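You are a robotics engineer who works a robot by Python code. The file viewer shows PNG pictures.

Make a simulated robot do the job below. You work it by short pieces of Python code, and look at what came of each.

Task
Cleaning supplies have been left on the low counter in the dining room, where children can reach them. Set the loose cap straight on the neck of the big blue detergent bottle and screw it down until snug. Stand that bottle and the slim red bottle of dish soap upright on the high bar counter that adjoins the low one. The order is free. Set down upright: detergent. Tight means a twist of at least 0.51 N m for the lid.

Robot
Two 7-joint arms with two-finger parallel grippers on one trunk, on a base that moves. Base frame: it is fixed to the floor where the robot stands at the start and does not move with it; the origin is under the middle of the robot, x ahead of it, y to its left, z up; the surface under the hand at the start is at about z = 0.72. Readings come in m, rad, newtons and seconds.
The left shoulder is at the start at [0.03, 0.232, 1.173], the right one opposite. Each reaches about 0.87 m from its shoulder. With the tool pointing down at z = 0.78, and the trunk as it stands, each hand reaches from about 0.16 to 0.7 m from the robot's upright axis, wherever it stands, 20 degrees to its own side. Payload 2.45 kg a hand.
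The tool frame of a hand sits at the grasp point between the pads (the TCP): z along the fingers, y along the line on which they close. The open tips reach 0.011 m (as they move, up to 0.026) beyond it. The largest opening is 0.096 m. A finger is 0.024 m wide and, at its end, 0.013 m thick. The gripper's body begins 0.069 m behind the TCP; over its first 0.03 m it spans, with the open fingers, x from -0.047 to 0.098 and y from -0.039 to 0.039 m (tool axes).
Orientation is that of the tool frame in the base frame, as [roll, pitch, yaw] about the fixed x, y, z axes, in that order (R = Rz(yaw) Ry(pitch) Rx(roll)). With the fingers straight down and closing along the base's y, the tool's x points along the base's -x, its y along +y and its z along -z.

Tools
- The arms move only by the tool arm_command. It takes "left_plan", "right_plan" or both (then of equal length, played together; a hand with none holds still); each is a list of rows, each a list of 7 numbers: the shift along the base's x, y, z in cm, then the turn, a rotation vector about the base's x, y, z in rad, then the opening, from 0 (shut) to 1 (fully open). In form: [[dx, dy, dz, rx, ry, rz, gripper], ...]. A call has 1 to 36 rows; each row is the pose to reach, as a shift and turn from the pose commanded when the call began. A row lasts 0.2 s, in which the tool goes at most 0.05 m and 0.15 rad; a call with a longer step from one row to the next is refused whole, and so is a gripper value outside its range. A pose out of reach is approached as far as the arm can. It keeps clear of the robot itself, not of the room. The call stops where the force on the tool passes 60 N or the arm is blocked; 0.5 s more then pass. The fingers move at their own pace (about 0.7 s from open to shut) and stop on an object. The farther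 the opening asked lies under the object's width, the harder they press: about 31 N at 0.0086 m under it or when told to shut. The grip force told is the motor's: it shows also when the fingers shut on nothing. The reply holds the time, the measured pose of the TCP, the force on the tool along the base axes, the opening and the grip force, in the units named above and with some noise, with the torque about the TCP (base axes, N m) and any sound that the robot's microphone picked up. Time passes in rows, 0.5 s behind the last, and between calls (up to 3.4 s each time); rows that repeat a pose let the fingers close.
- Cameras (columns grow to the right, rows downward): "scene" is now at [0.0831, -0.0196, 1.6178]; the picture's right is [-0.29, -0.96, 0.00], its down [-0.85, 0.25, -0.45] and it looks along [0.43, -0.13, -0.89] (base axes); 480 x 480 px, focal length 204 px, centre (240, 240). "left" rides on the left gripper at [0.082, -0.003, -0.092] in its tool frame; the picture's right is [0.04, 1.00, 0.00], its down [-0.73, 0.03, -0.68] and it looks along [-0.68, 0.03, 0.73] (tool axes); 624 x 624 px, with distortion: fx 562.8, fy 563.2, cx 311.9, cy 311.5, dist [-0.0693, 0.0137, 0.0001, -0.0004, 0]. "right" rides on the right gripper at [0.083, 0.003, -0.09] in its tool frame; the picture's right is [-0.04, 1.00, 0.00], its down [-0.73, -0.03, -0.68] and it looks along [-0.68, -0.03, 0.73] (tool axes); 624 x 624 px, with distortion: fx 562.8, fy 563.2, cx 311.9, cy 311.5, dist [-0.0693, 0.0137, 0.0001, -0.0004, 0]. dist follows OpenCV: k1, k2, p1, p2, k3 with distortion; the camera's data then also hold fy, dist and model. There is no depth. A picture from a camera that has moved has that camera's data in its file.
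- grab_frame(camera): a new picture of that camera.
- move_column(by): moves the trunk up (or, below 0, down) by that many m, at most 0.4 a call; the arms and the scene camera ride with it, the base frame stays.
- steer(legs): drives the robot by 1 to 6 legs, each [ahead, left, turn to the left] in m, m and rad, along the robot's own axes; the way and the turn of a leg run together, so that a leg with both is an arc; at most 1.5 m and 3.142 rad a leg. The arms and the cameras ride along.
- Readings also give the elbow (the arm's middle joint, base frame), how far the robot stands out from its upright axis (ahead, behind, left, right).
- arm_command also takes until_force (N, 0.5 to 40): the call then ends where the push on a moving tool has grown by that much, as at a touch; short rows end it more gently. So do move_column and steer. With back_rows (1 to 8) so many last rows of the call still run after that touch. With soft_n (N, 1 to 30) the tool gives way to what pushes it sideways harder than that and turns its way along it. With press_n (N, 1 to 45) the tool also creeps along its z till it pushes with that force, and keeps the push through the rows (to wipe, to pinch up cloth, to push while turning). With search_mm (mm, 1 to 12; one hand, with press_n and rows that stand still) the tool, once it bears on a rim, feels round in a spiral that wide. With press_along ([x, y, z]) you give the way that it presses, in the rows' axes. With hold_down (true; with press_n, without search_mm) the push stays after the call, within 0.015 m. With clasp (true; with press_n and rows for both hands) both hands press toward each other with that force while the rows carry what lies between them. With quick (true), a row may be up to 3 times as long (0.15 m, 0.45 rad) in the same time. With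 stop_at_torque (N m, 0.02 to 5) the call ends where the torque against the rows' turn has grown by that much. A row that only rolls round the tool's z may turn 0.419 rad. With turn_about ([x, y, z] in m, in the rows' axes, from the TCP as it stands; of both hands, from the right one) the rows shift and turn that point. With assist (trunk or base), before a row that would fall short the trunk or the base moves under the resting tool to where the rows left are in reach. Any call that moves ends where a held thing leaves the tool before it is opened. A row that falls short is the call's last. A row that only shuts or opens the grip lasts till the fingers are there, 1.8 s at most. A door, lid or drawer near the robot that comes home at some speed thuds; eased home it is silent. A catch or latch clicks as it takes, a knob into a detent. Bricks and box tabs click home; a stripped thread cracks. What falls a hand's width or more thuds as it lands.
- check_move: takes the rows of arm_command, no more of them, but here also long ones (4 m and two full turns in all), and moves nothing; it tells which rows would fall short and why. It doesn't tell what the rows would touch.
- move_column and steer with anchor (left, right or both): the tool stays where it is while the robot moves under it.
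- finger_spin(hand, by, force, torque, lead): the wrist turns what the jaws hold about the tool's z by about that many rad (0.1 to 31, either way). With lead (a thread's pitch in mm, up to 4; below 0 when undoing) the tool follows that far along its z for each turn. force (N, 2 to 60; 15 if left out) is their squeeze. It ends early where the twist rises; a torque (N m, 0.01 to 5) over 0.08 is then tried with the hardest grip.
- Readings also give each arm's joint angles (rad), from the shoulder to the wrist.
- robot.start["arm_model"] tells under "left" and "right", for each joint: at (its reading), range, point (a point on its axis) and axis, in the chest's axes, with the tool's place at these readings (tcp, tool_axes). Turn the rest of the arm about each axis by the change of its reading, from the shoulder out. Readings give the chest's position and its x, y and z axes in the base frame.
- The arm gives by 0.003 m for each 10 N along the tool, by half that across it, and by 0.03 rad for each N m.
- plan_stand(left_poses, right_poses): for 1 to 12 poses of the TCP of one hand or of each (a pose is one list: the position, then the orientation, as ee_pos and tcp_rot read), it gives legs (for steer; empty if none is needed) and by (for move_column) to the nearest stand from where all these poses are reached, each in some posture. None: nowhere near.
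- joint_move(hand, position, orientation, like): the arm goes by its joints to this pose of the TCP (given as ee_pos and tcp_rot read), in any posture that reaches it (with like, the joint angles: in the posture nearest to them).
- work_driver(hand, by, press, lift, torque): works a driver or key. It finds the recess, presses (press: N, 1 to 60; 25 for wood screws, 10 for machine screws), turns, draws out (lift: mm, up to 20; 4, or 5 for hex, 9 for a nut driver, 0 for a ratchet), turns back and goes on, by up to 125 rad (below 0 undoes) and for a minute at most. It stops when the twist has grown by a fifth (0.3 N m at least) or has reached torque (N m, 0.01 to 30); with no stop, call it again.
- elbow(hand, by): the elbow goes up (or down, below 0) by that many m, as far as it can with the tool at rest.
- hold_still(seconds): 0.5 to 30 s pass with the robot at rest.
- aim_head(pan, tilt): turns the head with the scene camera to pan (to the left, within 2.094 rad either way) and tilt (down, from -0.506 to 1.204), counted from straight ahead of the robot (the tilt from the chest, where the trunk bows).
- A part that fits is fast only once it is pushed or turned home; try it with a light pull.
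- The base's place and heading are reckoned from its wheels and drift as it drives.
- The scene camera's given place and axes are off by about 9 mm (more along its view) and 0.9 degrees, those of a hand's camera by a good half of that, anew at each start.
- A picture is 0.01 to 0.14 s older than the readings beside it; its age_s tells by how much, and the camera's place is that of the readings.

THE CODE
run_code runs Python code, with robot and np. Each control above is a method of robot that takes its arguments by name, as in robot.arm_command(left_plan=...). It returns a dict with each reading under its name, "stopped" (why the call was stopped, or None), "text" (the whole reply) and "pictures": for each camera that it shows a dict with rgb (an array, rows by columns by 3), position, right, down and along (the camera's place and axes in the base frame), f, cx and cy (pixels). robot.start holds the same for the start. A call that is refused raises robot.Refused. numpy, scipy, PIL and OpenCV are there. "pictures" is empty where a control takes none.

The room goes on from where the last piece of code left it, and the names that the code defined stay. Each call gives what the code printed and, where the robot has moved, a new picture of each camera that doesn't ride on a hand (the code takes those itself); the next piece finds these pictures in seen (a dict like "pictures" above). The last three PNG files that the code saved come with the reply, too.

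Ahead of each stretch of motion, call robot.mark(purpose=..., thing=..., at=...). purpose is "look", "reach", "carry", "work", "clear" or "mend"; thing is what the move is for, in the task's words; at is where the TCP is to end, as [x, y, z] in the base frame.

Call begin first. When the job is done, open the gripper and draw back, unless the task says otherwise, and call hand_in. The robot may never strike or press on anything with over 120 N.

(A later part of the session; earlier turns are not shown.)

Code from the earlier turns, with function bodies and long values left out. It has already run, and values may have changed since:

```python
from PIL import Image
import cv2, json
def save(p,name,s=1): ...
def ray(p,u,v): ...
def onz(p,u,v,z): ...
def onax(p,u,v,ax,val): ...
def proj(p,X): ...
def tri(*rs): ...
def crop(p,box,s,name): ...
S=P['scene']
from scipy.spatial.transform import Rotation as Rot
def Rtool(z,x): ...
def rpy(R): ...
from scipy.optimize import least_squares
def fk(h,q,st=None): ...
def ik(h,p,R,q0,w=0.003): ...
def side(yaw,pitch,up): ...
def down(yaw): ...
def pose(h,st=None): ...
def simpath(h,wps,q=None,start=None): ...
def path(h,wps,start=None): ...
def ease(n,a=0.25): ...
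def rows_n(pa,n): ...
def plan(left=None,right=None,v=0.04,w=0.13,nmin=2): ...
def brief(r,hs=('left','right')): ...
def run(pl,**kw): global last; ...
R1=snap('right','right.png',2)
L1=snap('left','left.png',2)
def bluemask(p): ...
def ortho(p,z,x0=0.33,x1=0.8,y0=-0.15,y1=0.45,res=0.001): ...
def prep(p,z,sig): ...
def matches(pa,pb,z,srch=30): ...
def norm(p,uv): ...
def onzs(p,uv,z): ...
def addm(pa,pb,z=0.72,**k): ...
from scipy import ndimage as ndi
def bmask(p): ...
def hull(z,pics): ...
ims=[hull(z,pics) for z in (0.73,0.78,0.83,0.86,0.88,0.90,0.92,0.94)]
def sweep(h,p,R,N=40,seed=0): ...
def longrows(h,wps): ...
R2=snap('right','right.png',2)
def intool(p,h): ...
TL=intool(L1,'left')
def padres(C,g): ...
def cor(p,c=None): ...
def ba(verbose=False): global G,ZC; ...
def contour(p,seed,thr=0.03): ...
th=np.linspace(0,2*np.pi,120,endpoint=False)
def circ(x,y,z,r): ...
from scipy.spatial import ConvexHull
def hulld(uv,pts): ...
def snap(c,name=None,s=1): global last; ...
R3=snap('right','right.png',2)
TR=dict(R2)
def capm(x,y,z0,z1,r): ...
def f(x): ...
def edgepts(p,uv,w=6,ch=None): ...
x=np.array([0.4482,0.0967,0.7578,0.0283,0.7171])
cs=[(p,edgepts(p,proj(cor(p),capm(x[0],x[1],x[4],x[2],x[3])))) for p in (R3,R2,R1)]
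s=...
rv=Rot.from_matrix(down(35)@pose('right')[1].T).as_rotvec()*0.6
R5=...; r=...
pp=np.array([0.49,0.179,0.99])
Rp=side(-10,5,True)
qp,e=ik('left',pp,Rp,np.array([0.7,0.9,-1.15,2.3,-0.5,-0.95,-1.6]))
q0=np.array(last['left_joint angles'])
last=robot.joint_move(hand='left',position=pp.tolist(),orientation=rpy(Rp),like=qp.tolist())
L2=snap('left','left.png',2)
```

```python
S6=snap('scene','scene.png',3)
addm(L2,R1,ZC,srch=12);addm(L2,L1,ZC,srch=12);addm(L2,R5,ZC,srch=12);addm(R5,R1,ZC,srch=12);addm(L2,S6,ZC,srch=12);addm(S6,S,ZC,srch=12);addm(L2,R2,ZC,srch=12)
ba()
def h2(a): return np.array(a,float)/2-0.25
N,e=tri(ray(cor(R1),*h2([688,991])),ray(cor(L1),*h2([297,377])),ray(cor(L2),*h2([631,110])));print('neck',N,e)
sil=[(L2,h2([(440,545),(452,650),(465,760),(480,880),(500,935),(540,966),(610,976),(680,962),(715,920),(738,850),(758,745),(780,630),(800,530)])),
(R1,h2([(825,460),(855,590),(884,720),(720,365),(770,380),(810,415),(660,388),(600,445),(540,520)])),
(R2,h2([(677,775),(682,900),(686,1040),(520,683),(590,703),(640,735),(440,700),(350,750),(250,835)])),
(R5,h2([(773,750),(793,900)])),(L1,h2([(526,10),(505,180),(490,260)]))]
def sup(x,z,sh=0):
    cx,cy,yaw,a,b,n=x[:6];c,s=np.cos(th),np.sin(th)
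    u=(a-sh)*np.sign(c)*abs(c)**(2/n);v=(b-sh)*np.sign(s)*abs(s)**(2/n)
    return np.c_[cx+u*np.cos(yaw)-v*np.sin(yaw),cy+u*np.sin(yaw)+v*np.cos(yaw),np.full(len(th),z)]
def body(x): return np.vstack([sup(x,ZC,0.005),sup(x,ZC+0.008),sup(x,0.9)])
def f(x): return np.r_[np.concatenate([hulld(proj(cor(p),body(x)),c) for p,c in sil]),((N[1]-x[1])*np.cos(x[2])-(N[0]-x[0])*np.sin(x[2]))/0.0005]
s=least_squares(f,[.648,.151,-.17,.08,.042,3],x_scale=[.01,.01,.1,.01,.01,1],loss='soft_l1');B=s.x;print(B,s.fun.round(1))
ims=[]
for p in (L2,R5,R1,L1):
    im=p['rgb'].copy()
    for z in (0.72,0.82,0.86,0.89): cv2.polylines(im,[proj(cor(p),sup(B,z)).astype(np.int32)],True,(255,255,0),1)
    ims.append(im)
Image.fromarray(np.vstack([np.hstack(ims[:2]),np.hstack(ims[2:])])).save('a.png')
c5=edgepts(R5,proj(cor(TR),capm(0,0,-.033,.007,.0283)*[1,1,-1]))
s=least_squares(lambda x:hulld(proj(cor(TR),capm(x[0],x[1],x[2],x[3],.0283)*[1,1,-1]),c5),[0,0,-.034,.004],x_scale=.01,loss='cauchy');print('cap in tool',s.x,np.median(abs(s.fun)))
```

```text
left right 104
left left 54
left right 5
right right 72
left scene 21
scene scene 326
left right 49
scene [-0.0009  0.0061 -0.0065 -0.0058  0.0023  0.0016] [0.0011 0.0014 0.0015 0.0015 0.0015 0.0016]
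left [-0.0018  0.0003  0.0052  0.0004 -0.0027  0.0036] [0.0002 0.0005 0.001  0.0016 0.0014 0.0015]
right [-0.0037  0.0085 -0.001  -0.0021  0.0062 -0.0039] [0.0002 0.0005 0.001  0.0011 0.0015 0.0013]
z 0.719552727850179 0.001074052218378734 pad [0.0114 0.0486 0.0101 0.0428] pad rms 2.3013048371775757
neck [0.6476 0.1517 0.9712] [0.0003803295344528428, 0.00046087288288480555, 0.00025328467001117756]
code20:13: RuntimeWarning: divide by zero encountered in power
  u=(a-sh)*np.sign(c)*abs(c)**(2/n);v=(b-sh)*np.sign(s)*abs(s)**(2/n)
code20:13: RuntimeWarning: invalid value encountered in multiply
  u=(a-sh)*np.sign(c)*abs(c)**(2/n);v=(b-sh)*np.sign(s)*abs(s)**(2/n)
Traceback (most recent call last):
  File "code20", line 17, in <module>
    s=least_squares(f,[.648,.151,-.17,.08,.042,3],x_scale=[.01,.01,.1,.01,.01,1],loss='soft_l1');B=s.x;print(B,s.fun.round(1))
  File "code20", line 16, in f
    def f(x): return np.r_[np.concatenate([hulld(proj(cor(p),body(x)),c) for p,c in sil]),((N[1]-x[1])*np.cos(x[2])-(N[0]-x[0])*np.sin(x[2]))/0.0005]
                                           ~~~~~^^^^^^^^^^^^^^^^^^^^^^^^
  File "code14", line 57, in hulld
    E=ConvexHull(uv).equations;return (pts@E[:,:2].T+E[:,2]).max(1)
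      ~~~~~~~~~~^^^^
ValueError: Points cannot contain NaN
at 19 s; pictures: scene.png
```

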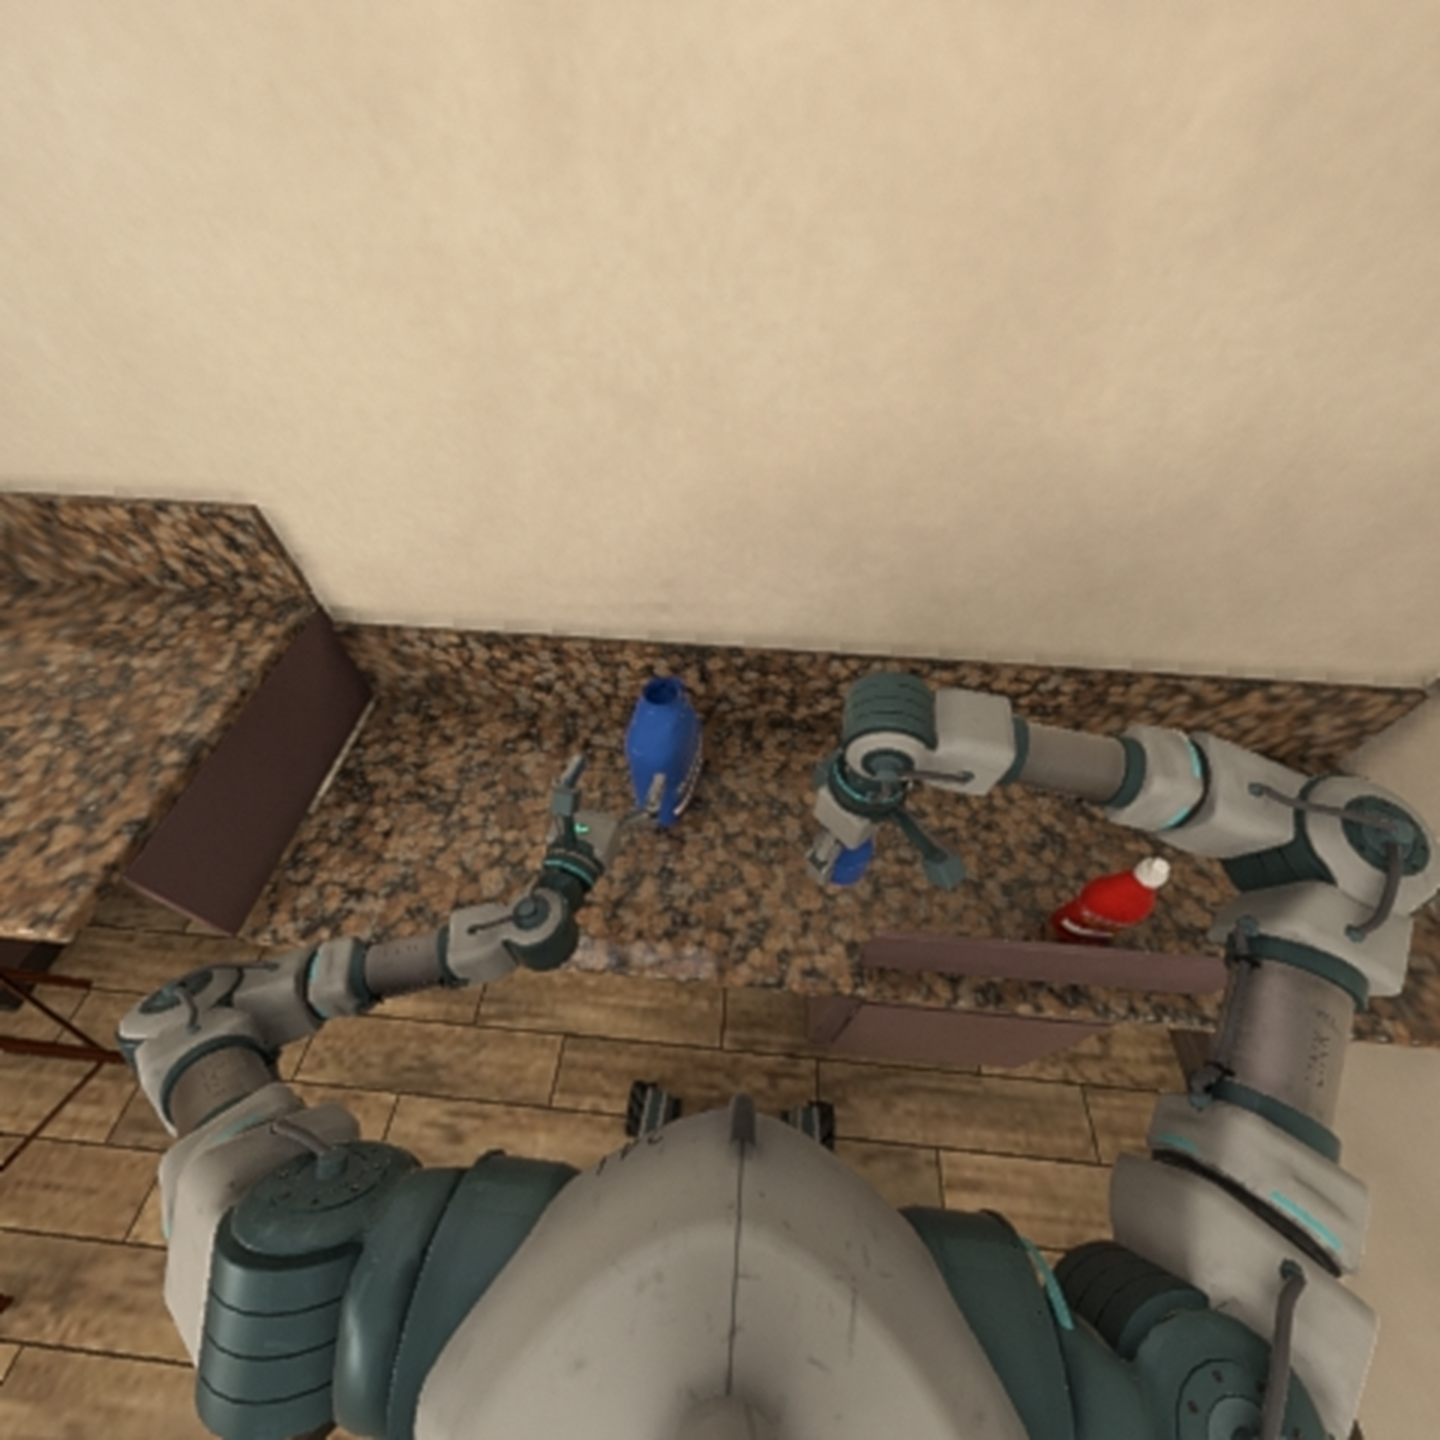

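```python
s=least_squares(f,[.648,.151,-.17,.08,.042,3],bounds=([.6,.1,-.5,.05,.03,2],[.7,.2,.2,.12,.06,6]),x_scale=[.01,.01,.1,.01,.01,1],loss='soft_l1');B=s.x;print(B,s.fun.round(1))
ims=[]
for p in (L2,R5,R1,L1):
    im=p['rgb'].copy()
    for z in (0.72,0.82,0.86,0.89): cv2.polylines(im,[proj(cor(p),sup(B,z)).astype(np.int32)],True,(255,255,0),1)
    ims.append(im)
Image.fromarray(np.vstack([np.hstack(ims[:2]),np.hstack(ims[2:])])).save('a.png')
c5=edgepts(R5,proj(cor(TR),capm(0,0,-.033,.007,.0283)*[1,1,-1]))
s=least_squares(lambda x:hulld(proj(cor(TR),capm(x[0],x[1],x[2],x[3],.0283)*[1,1,-1]),c5),[0,0,-.034,.004],x_scale=.01,loss='cauchy');print('cap in tool',s.x,np.median(abs(s.fun)))
# inner links of the open gripper, tool frame
for u,v in [(33,750),(135,870),(205,960)]: print('link near edge',onax(cor(TR),*h2([u,v]),0,0.011))
for u,v in [(215,975),(268,1065)]: print('link far edge',onax(cor(TR),*h2([u,v]),0,-0.011))
print('link base near',onax(cor(TR),*h2([235,1035]),0,0.011))
```

```text
[ 0.6484  0.1512 -0.1826  0.083   0.0466  2.8581] [-0.7 -0.2  0.   0.1  0.7  0.2  0.4  0.5 -0.3  1.5  0.6 -0.3 -0.7  0.3
 -0.1 -1.   0.5  0.2 -0.3  0.1 -1.  -1.1  0.9 -0.  -0.2 -0.6 -0.9 -0.1
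 -0.5  1.1  1.  -0.4  0.1  0.6 -0.5  0.3  0.5]
cap in tool [ 0.0007  0.     -0.0305  0.0085] 0.4413636150951845
link near edge [ 0.011  -0.051  -0.0379]
link near edge [ 0.011  -0.0386 -0.0496]
link near edge [ 0.011  -0.0314 -0.057 ]
link far edge [-0.011  -0.0402 -0.0455]
link far edge [-0.011  -0.0335 -0.0539]
link base near [ 0.011  -0.028  -0.0624]
at 19 s; pictures: a.png
```

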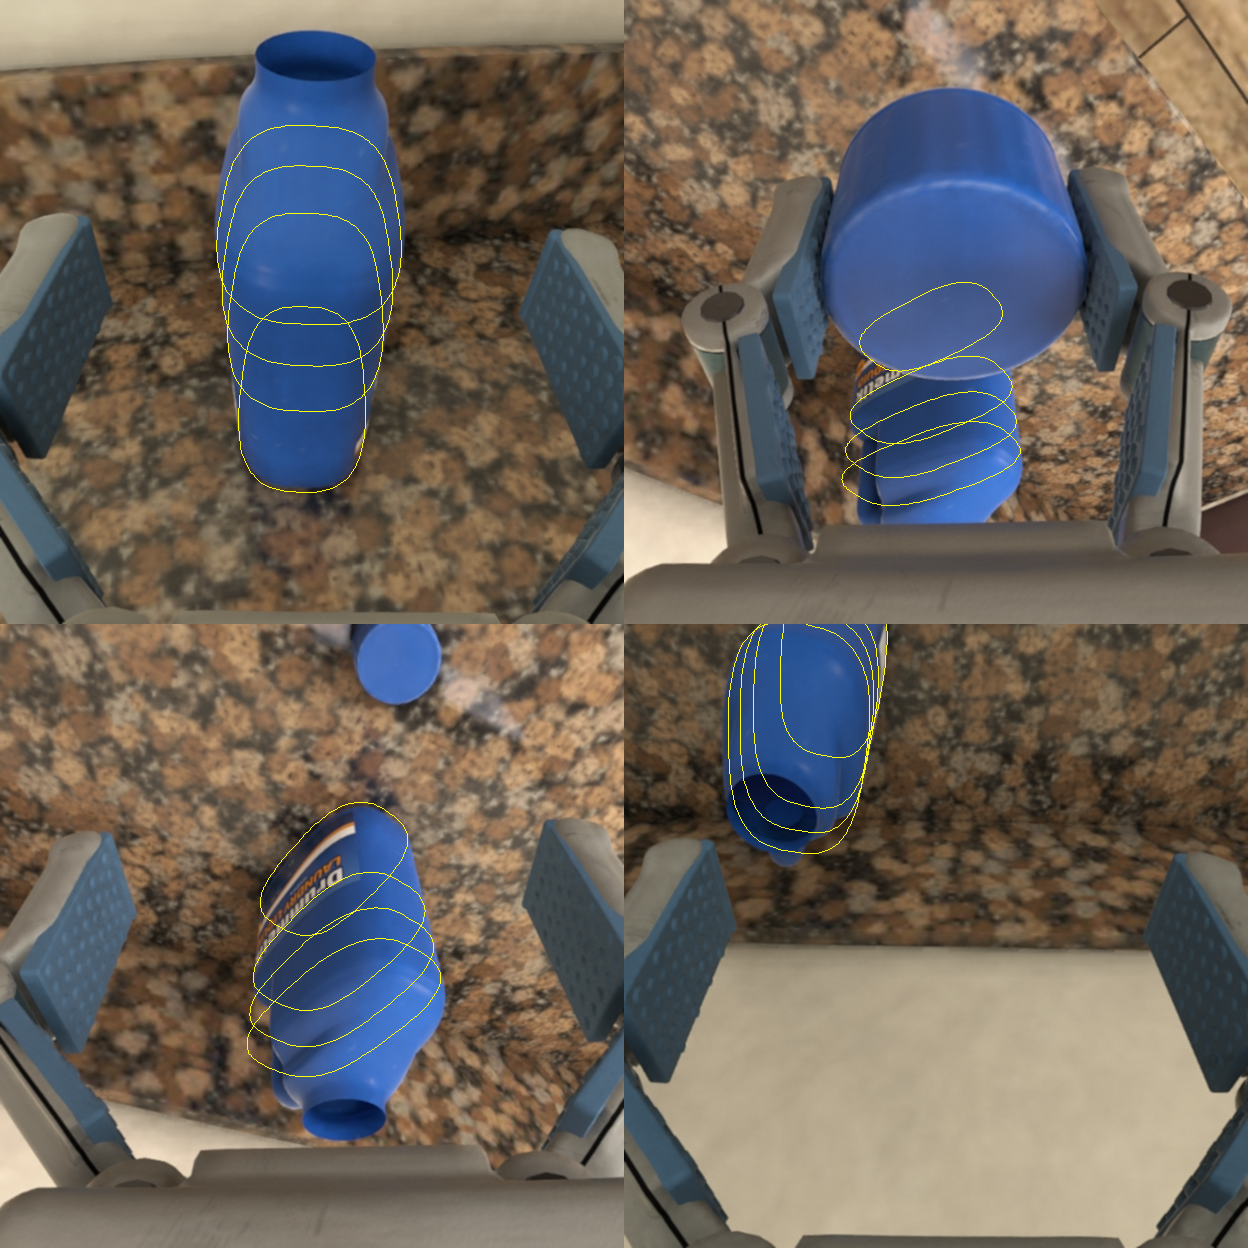

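```python
yawB=np.degrees(B[2]);ax=np.array([np.cos(B[2]),np.sin(B[2]),0]);C0=np.array([B[0],B[1],0])
Rg=side(yawB,0,True)
pl=plan(left=[(C0-0.125*ax+[0,0,0.895],Rg),(C0-0.066*ax+[0,0,0.872],Rg)],v=0.03)
print(robot.check_move(**pl)['text'])
robot.mark(purpose="reach",thing="big blue detergent bottle",at=(C0-0.018*ax+[0,0,0.872]).tolist())
r=run(pl)
L3=snap('left','left.png',2)
p,R=pose('left');print('err',p-(C0-0.066*ax+[0,0,0.872]),Rot.from_matrix(R@Rg.T).as_rotvec())
```

```text
every row is in reach
t 21.0 stopped None
left [0.5839, 0.1635, 0.8716] [-1.64, -1.57, -1.684] F [0.4, -0.6, 0.7] T [0.04, 0.01, -0.05] w 0.096 0.1 q [0.595, 0.737, -1.154, 1.798, -0.934, -0.798, -1.339] elb [0.183, 0.4419, 0.9446]
right [0.3855, -0.09, 1.0586] [-3.142, 0.004, -2.34] F [-0.5, -0.3, -0.4] T [0.0, 0.0, -0.02] w 0.0573 30.4 q [1.817, 0.606, -1.499, 2.072, -1.342, 1.649, -2.464] elb [0.323, -0.4034, 1.2369]
  > left joints allow a turn about the tool's z of: [2.269, -6.283]
err [ 0.0004  0.0003 -0.0004] [ 0.0008 -0.0001  0.0002]
at 21 s; pictures: scene, left.png
```

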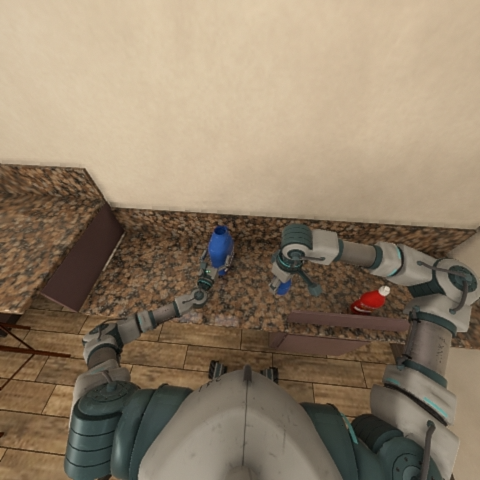

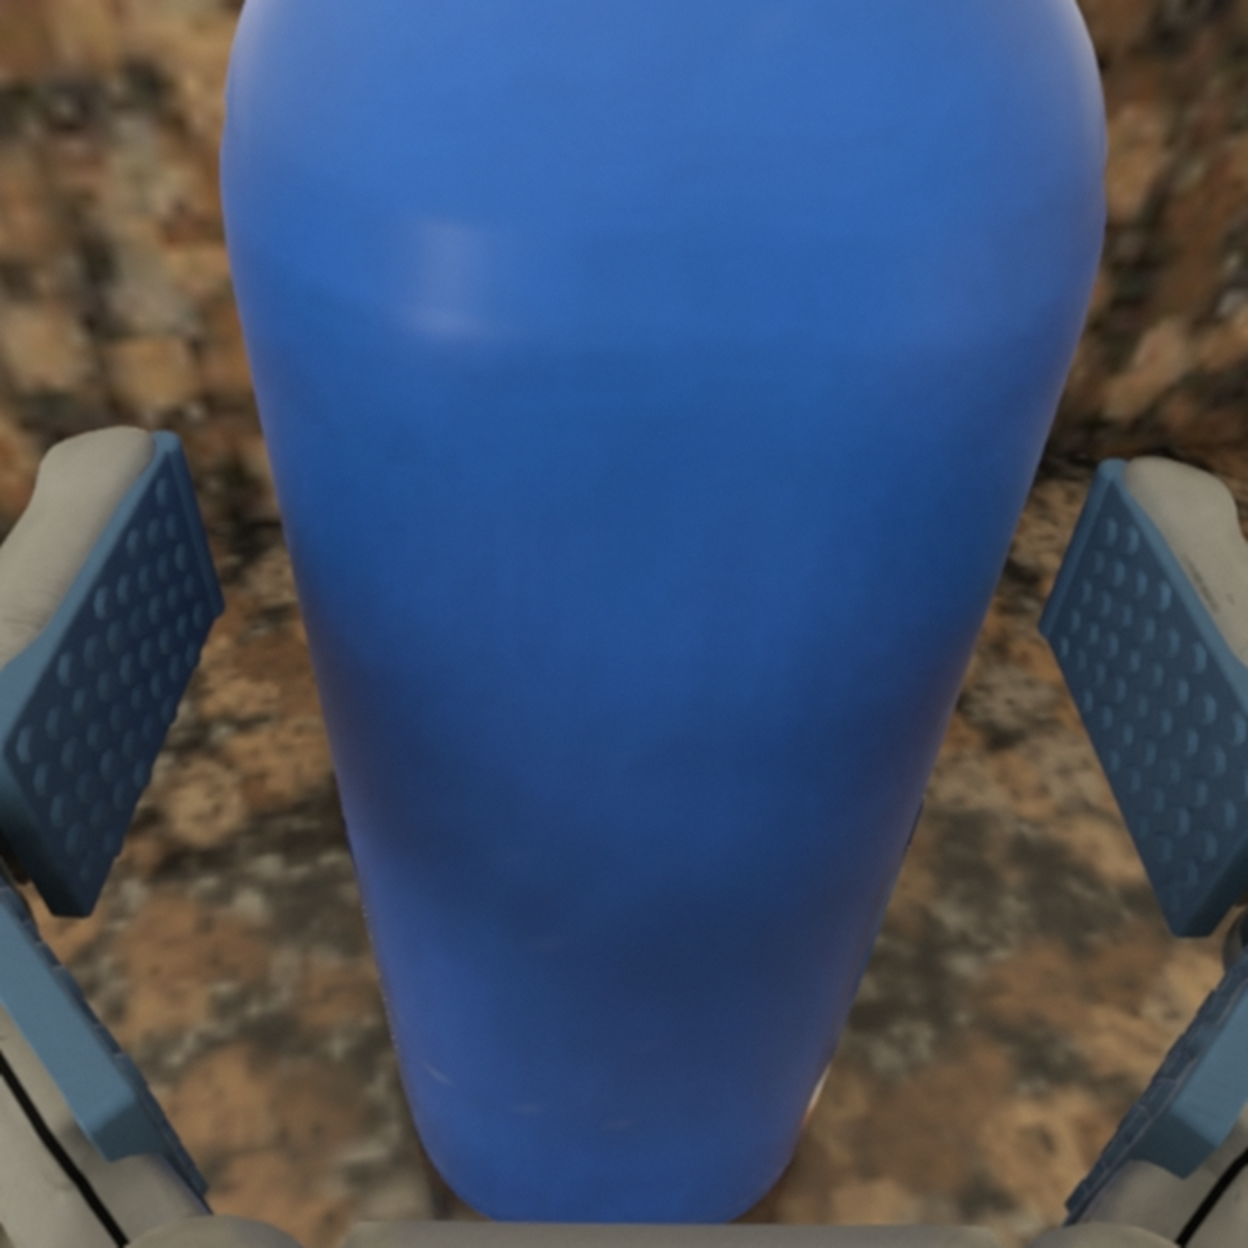

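```python
a=L3['rgb'].astype(np.float32);im=cv2.GaussianBlur(a[...,2]-a[...,0],(0,0),0.8);pts=[]
for v,ul,ur in [(300,241,1090),(434,267,1049),(520,283,1020),(608,300,986),(750,331,935),(900,363,888),(1050,398,835)]:
    g=np.gradient(im[v//2]);
    for u,sg in ((ul//2,1),(ur//2,-1)):
        w=np.maximum(sg*g[u-5:u+6],0)**2;pts.append([(w*np.arange(u-5,u+6)).sum()/w.sum(),v//2])
pts=np.array(pts);print((pts*2).round(0).tolist())
print(hulld(proj(cor(L3),body(B)),pts).round(1))
def bodyt(x):
    X=body(np.r_[x[0],x[1],0,B[3:]]);return np.c_[X[:,2]-0.8716,-X[:,1]+x[2]*(X[:,2]-0.8716),X[:,0]]
TL2=dict(TL);TL2.pop('d',None)
s=least_squares(lambda x:hulld(proj(cor(TL2),bodyt(x)),pts),[0.066,0,0],x_scale=.01);print(s.x,s.fun.round(1))
print(intool(L3,'left')['position'],intool(L2,'left')['position'])
```

```text
[[236.0, 300.0], [1089.0, 300.0], [263.0, 434.0], [1046.0, 434.0], [283.0, 520.0], [1017.0, 520.0], [300.0, 608.0], [986.0, 608.0], [330.0, 750.0], [938.0, 750.0], [363.0, 900.0], [889.0, 900.0], [397.0, 1050.0], [833.0, 1050.0]]
[ 3.6 -0.9  3.9 -3.7  3.  -2.9  3.5 -2.7  3.5 -1.9  2.6  0.2  1.1 -0.8]
[ 0.0673 -0.0012  0.0014] [-0.7  0.6  0.1 -0.7 -0.4 -0.2  0.4 -0.4  0.9 -0.1  0.5  1.4 -0.5 -0.1]
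[ 0.0811 -0.0043 -0.0924] [ 0.0811 -0.0041 -0.0917]
at 21 s; pictures: none, as the robot has not moved
```

```python
lat=np.array([-ax[1],ax[0],0])
rows=[list((ax*0.047*k/10-lat*0.0011*min(1,k/2))*100)+[0,0,0,1.0] for k in range(1,11)]
r=run({'left_plan':rows},until_force=4)
L4=snap('left','left.png',2);R6=snap('right','right.png',2)
p,R=pose('left');print('d',(C0-p)@ax,'lat',(p-C0)@lat)
```

```text
t 23.4 stopped None
left [0.63, 0.1544, 0.8716] [1.278, -1.57, 1.68] F [0.3, 0.3, 0.2] T [0.0, 0.02, 0.02] w 0.096 0.0 q [0.67, 0.644, -1.14, 1.639, -0.918, -0.719, -1.328] elb [0.2123, 0.4189, 0.9462]
right [0.3857, -0.0901, 1.0585] [-3.142, 0.004, -2.34] F [-0.4, 0.2, -0.4] T [0.03, 0.03, 0.01] w 0.0573 29.7 q [1.819, 0.606, -1.499, 2.072, -1.342, 1.649, -2.464] elb [0.323, -0.4034, 1.2369]
  > left joints allow a turn about the tool's z of: [2.443, -6.283]
d 0.01870678419963348 lat -0.0002394508694828366
at 23 s; pictures: scene, left.png, right.png
```

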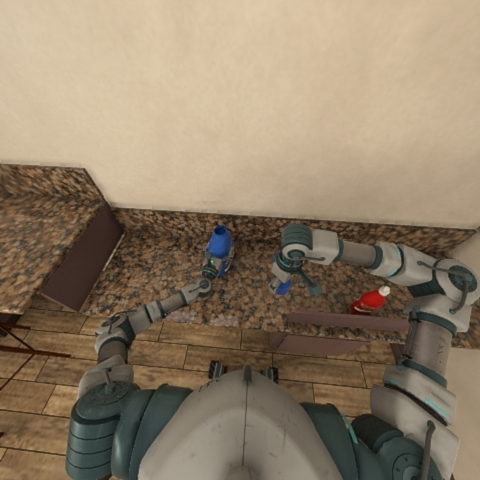

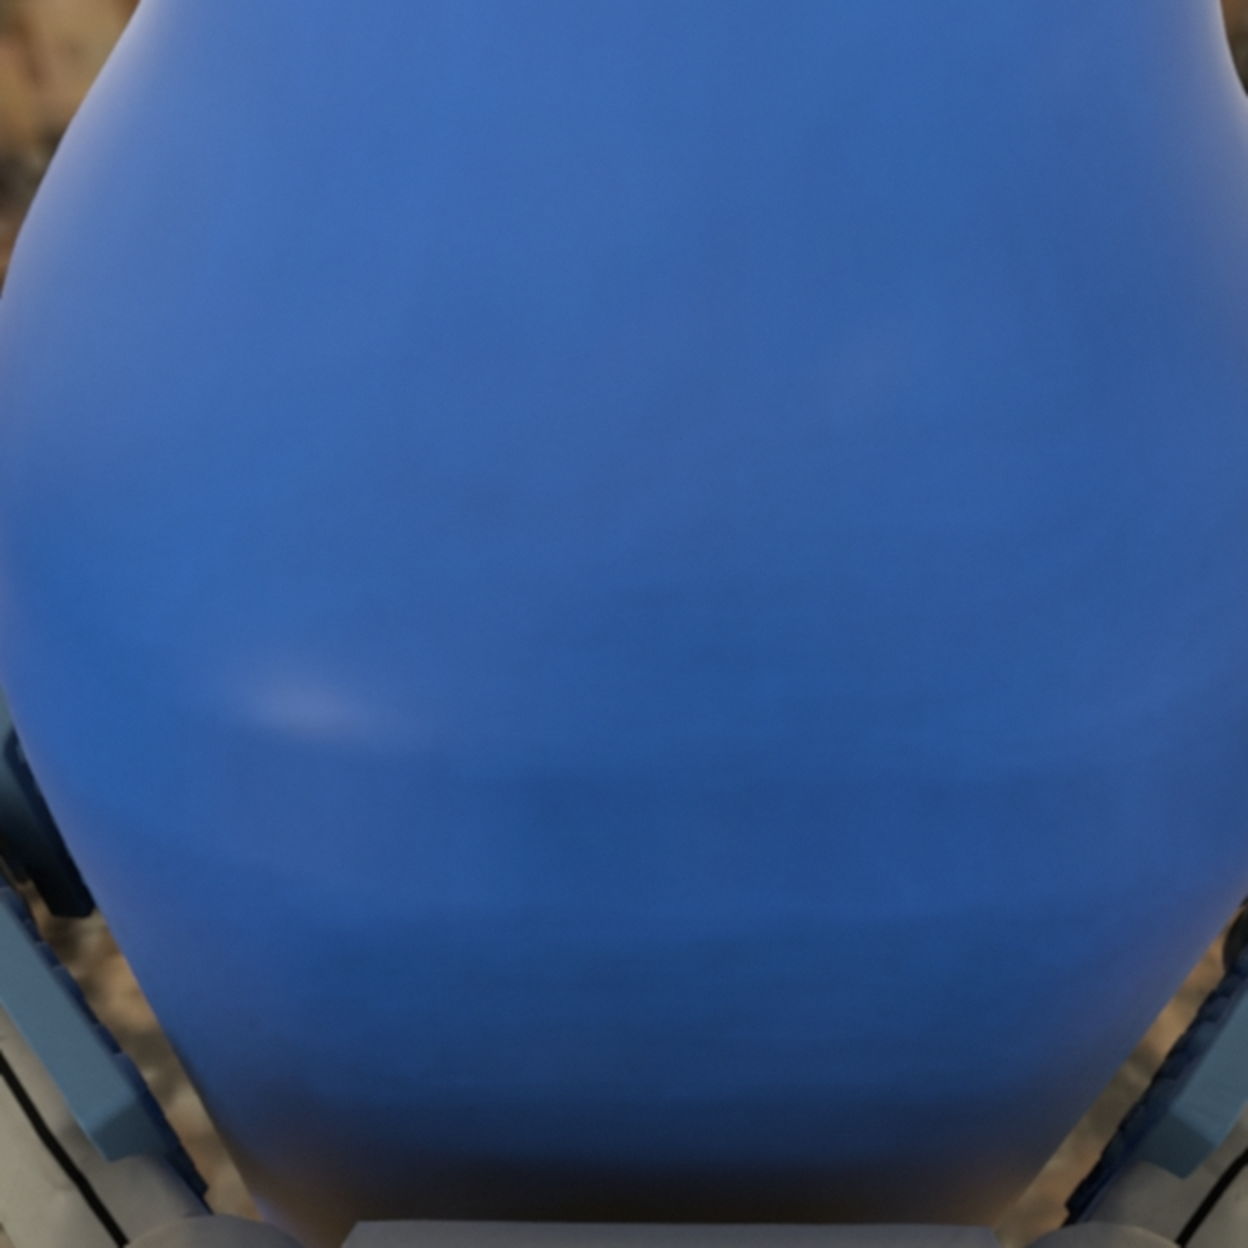

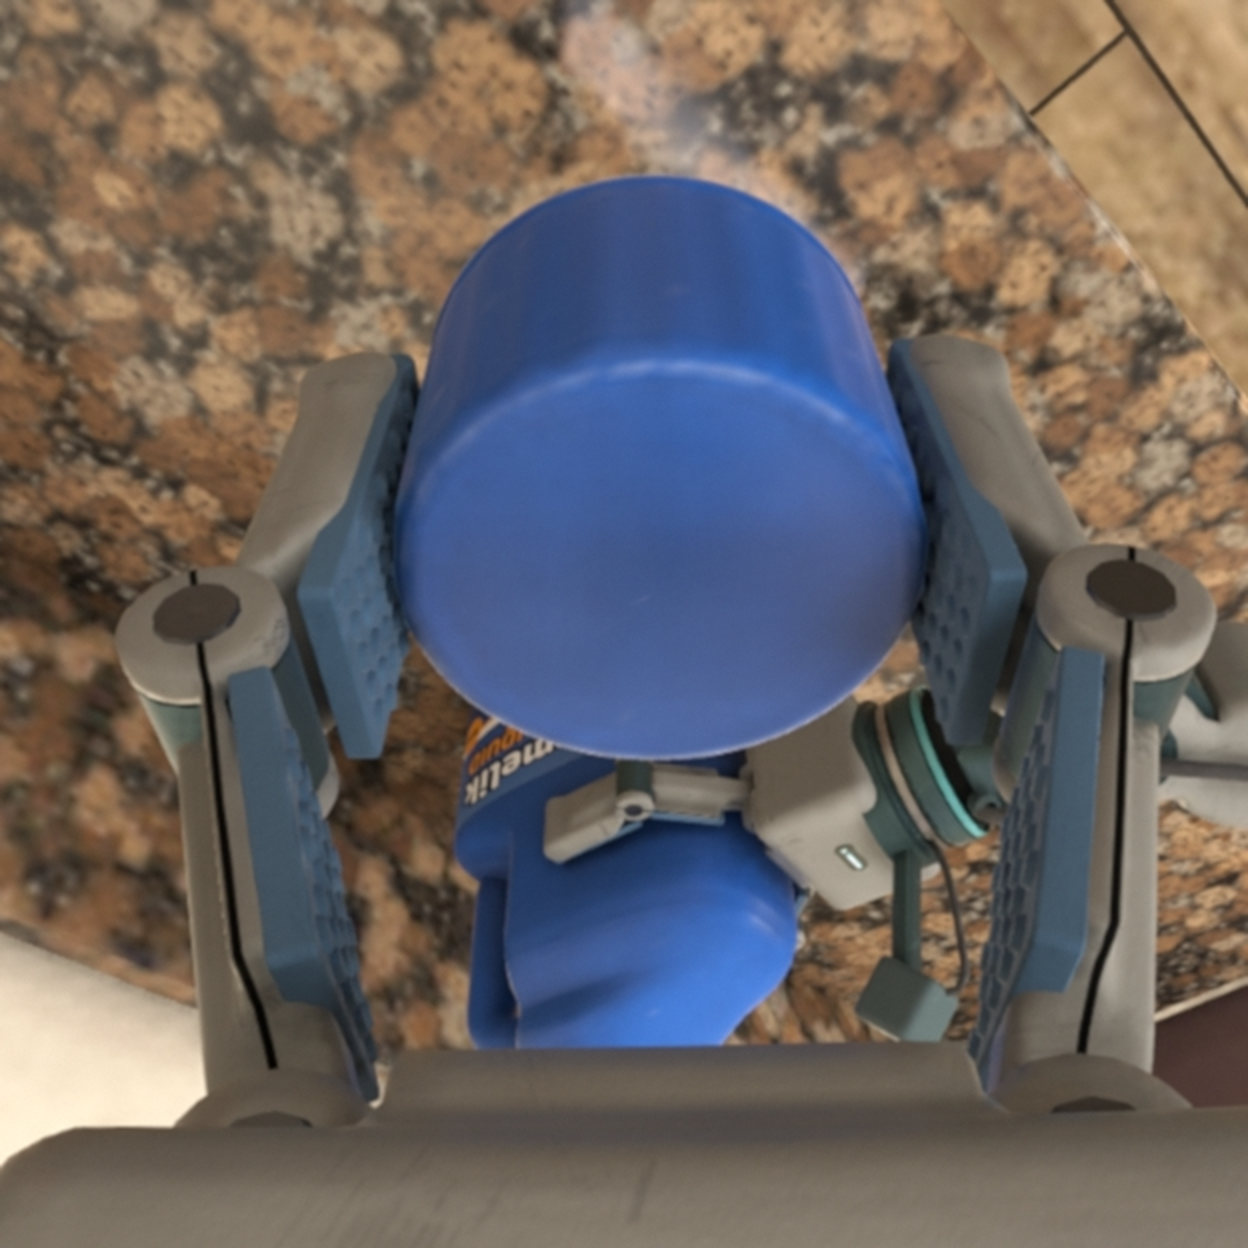

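```python
r=run({'left_plan':[[0,0,0,0,0,0,0.7]]})
PG=pose('left')
robot.mark(purpose="carry",thing="big blue detergent bottle",at=[0.49,0.05,0.872])
r=run({'left_plan':[[0,0,0.4,0,0,0,0.7],[0,0,1.1,0,0,0,0.7],[-0.1,-0.1,1.7,0,0,0,0.7],[-0.3,-0.2,2.0,0,0,0,0.7]]})
R7=snap('right','right.png',2);L5=snap('left','left.png',1)
print(Rot.from_matrix(pose('left')[1]@Rg.T).as_rotvec())
```

```text
t 24.0 stopped None
left [0.6298, 0.1546, 0.8712] [1.487, -1.569, 1.473] F [-1.1, 1.9, -0.3] T [0.01, -0.07, 0.15] w 0.092 30.6 q [0.67, 0.644, -1.14, 1.637, -0.92, -0.719, -1.326] elb [0.2123, 0.4189, 0.9462]
right [0.3855, -0.0901, 1.0586] [-3.142, 0.006, -2.34] F [-0.2, 0.0, 0.0] T [-0.01, 0.01, 0.0] w 0.0573 30.2 q [1.819, 0.606, -1.499, 2.072, -1.342, 1.649, -2.464] elb [0.323, -0.4034, 1.2369]
  > left_mean force: [-0.57, 0.32, 0.19]
  > right_mean force: [0.12, -0.2, -0.02]
  > left joints allow a turn about the tool's z of: [2.443, -6.283]
t 25.4 stopped None
left [0.6282, 0.1524, 0.8902] [2.78, -1.559, 0.182] F [0.2, -1.0, -17.8] T [0.04, 0.18, 0.02] w 0.092 31.1 q [0.693, 0.67, -1.141, 1.709, -0.827, -0.745, -1.407] elb [0.2123, 0.4255, 0.9519]
right [0.3872, -0.0894, 1.0573] [-3.142, 0.004, -2.34] F [0.1, 0.4, 0.3] T [-0.01, 0.03, 0.01] w 0.0573 30.2 q [1.82, 0.607, -1.497, 2.075, -1.34, 1.649, -2.461] elb [0.3227, -0.3992, 1.2353]
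  > left joints allow a turn about the tool's z of: [2.443, -5.934]
[-0.0021  0.0116  0.003 ]
at 25 s; pictures: scene, right.png, left.png
```

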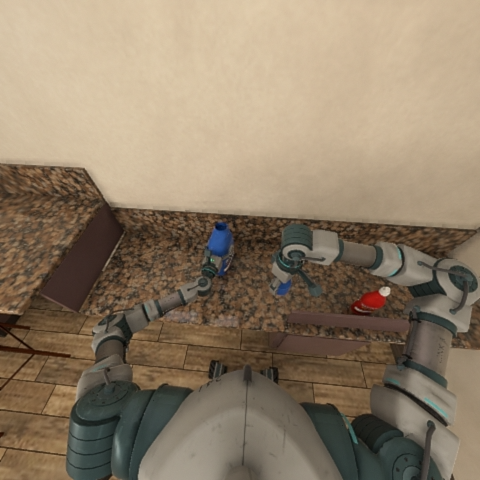

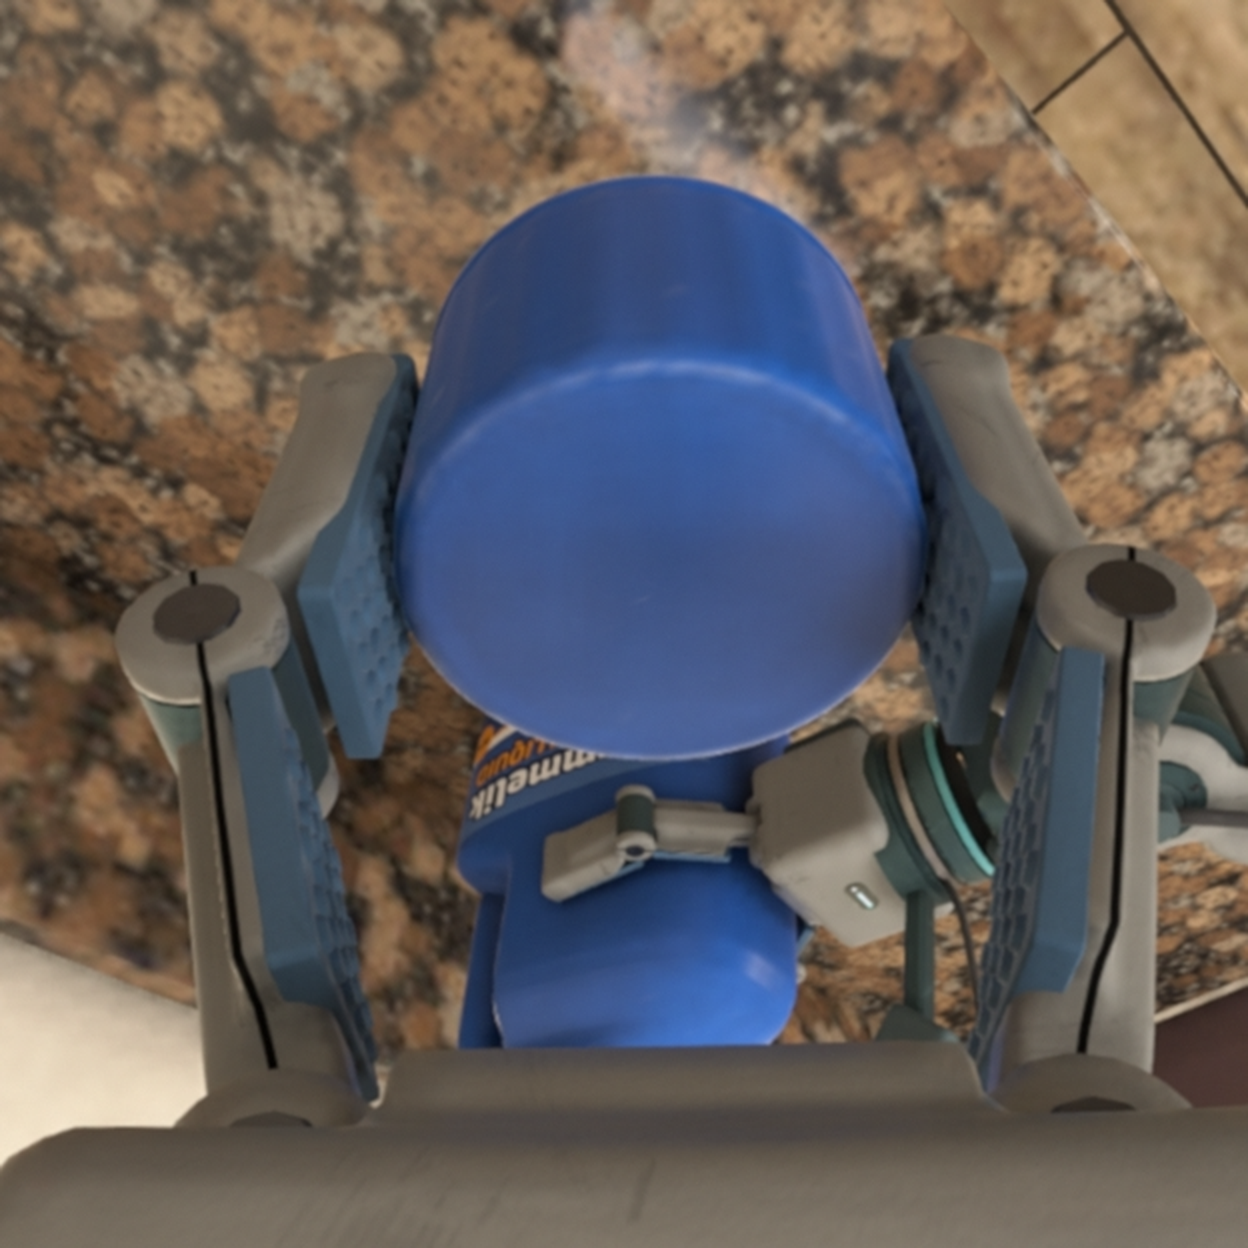

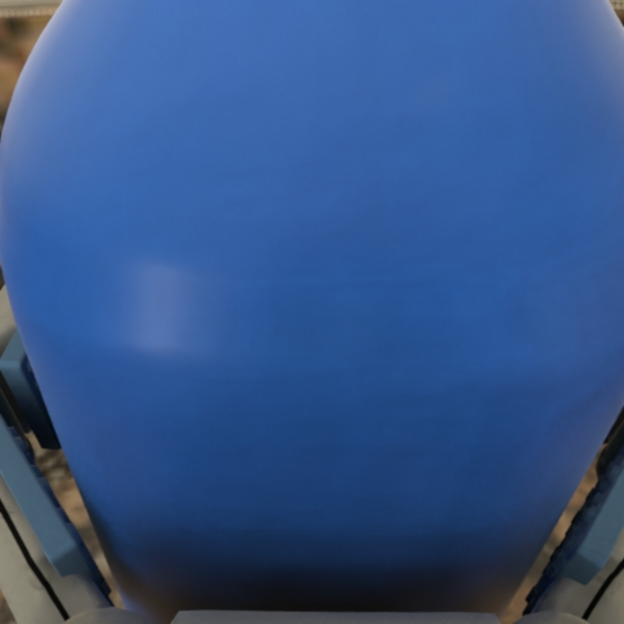

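```python
Rw=side(-35,-3.5,True)
pl=plan(left=[([0.485,0.046,0.892],Rw)],v=0.022)
print(len(pl['left_plan']),robot.check_move(**pl)['text'])
r=run(pl)
R8=snap('right','right.png',2);L6=snap('left','left.png',1);S7=snap('scene')
print(Rot.from_matrix(pose('left')[1]@Rw.T).as_rotvec())
crop(S7,(190,210,300,320),8,'a.png')
```

```text
11 every row is in reach
t 28.7 stopped None
left [0.4829, 0.0454, 0.8941] [-0.052, -1.5, 2.583] F [-0.6, -0.1, -16.7] T [0.1, 0.22, -0.02] w 0.092 30.8 q [0.543, 0.742, -1.241, 1.995, -1.168, -0.581, -1.269] elb [0.1659, 0.4461, 0.9391]
right [0.3877, -0.0908, 1.0573] [3.14, 0.004, -2.34] F [-0.2, 0.2, -0.1] T [-0.07, 0.01, -0.02] w 0.0573 30.4 q [1.817, 0.607, -1.501, 2.073, -1.344, 1.648, -2.463] elb [0.3227, -0.3992, 1.2353]
  > left joints allow a turn about the tool's z of: [1.92, -6.283]
[-0.0025 -0.01    0.0004]
at 29 s; pictures: scene, right.png, left.png, a.png
```

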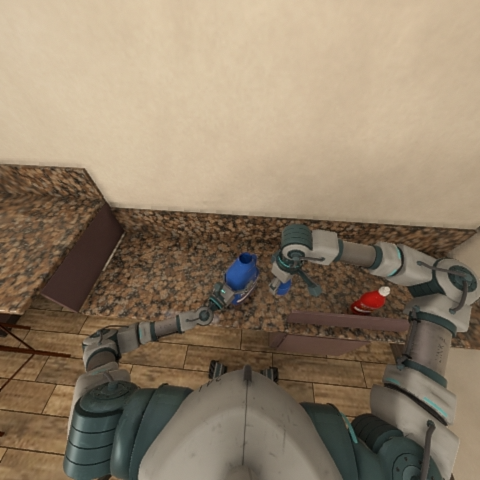

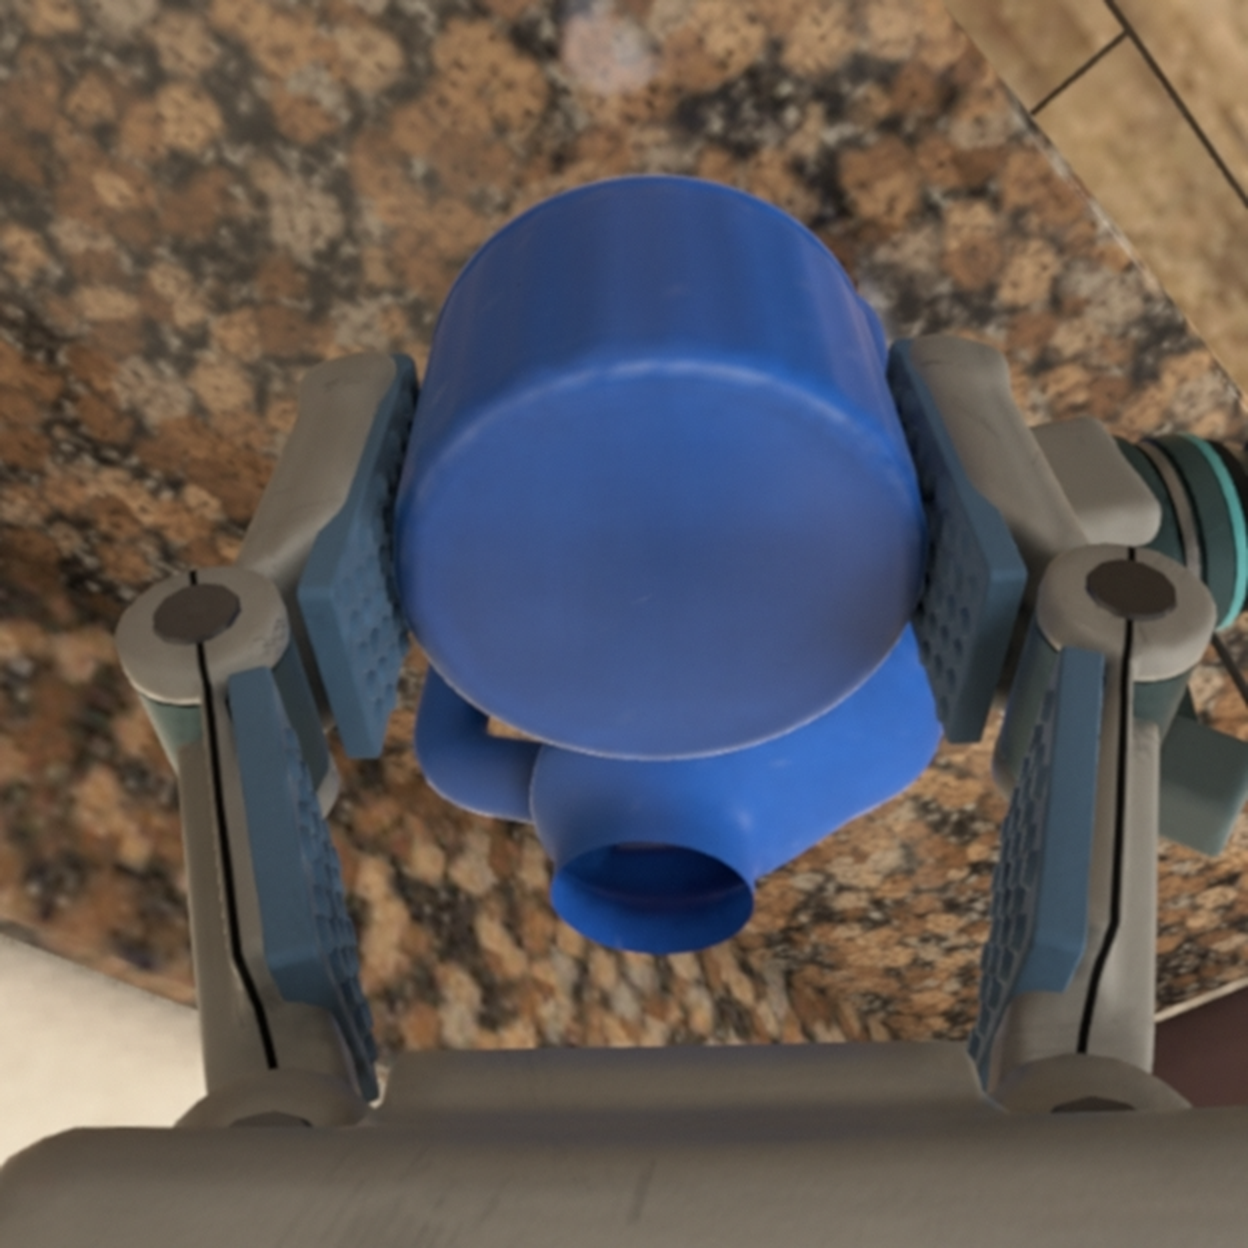

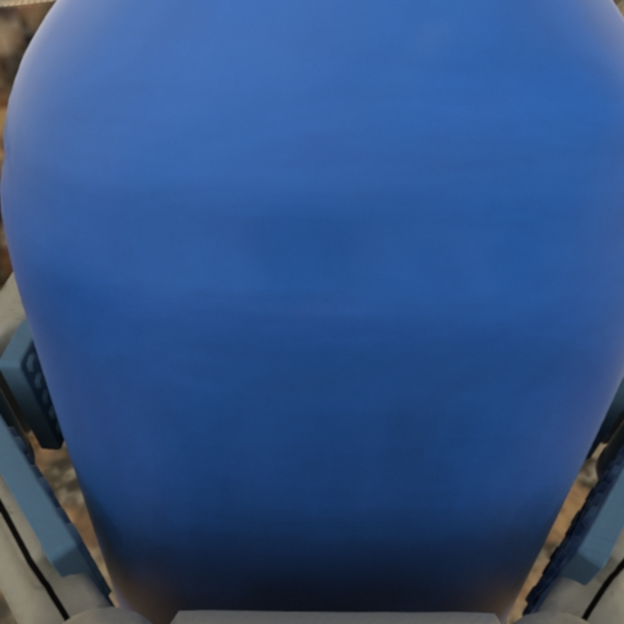

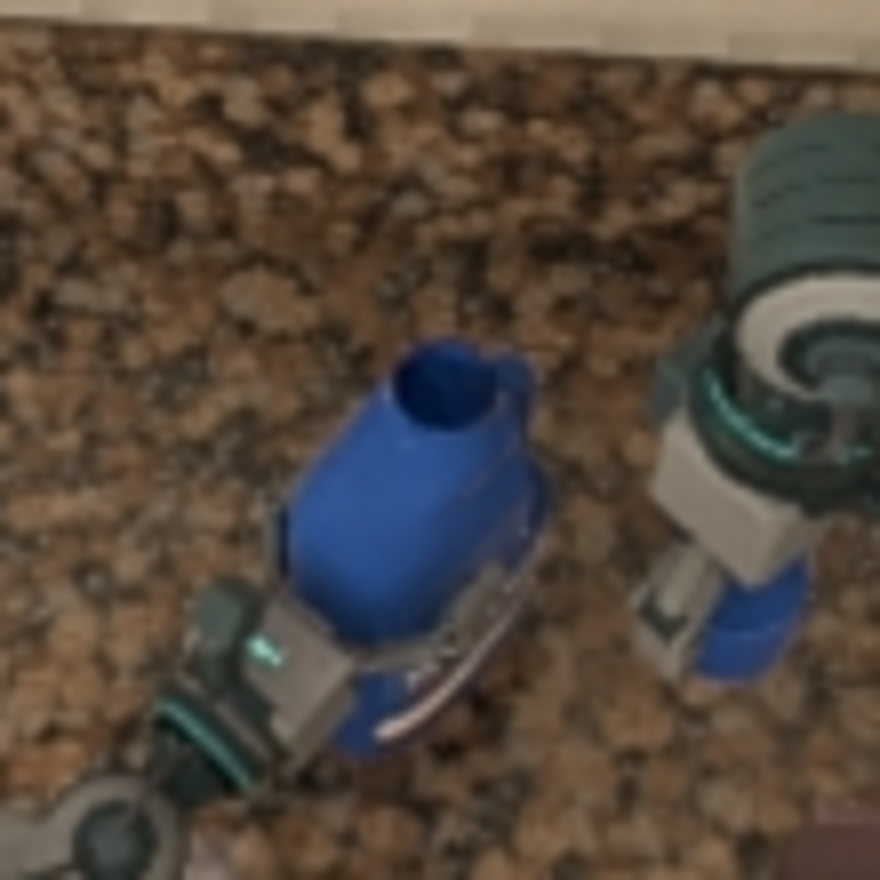

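```python
def rim(x,r,tilt=(0,0)):
    return Rot.from_rotvec([tilt[0],tilt[1],0]).apply(circ(0,0,0,r))+np.array(x[:3])
def rimpts(p,X,w=3):
    a=p['rgb'].astype(np.float32);uv=proj(cor(p),X)[::2]
    tg=np.roll(uv,-1,0)-np.roll(uv,1,0);n=np.c_[tg[:,1],-tg[:,0]];n/=np.linalg.norm(n,axis=1)[:,None]
    im=cv2.GaussianBlur(a,(0,0),0.7);s=np.arange(-w,w+.01,.2);out=[]
    for c,nn in zip(uv,n):
        q=c+s[:,None]*nn
        g=sum(np.gradient(ndi.map_coordinates(im[...,k],[q[:,1],q[:,0]],order=3))**2 for k in range(3))
        if 0<g.argmax()<len(s)-1: out.append(q[g.argmax()])
    return np.array(out)
cs=[(p,rimpts(p,rim(N,0.026))) for p in (L1,L2,R1)]
s=least_squares(lambda x:np.concatenate([hulld(proj(cor(p),rim(x,x[3])),c) for p,c in cs]),[*N,.026],x_scale=.01,loss='cauchy',f_scale=.5);print(s.x,np.median(abs(s.fun)));RN=s.x[3];N0=s.x[:3]
N1,e=tri(ray(cor(R8),*h2([653,898])),ray(cor(S7),190+446/8-.5,210+386/8-.5));print(N1,e)
for it in range(2):
    c8=rimpts(R8,rim(N1,RN) if it==0 else rim(s.x,RN,s.x[3:]),w=5-2*it)
    s=least_squares(lambda x:hulld(proj(cor(R8),rim(x,RN,x[3:])),c8),[*N1,0,0],x_scale=.01,loss='cauchy',f_scale=.5);print(s.x,np.median(abs(s.fun)))
p,R=pose('left');a0=PG[1].T@(N0-PG[0]);a1=R.T@(s.x[:3]-p);print('neck in tool before',a0,'now',a1)
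def silpts(p,vs):
    a=p['rgb'].astype(np.float32);im=cv2.GaussianBlur(a[...,2]-a[...,0],(0,0),0.8);out=[]
    for v in vs:
        row=im[v];u=312
        for d in (-1,1):
            u=312
            while 0<u<623 and row[u]>0:u+=d
            if 0<u<623: out.append([u-d*0.5,v])
    return np.array(out)
def bodyt2(x):
    X=body(np.r_[0.0187,0,0,B[3:]])-[0,0,0.8716];X=Rot.from_rotvec([0,x[2],0]).apply(X)+[x[0],x[1],0];return np.c_[X[:,2],-X[:,1],X[:,0]]
for L in (L4,L5,L6):
    c=silpts(L,range(480,590,10))
    s2=least_squares(lambda x:hulld(proj(cor(TL2),bodyt2(x)),c),[0,0,0],x_scale=.01,loss='soft_l1');print(s2.x,np.median(abs(s2.fun)))
```

```text
[0.6486 0.1515 0.9716 0.0258] 0.16381893168048123
[0.5046 0.0296 0.9925] [0.0011200231616428915, 0.0011200231616428089]
[0.5042 0.0298 0.9927 0.0449 0.0624] 0.12095775031357903
[0.5042 0.0297 0.9927 0.0442 0.0615] 0.1350931742414332
neck in tool before [ 0.1004 -0.0002  0.0191] now [0.0965 0.0002 0.0334]
[ 0.0008  0.     -0.0073] 0.754639050142714
[ 0.0018 -0.0002  0.06  ] 0.8876945747538798
[ 0.0022 -0.0002  0.1128] 0.7363842102768103
at 29 s; pictures: none, as the robot has not moved
```

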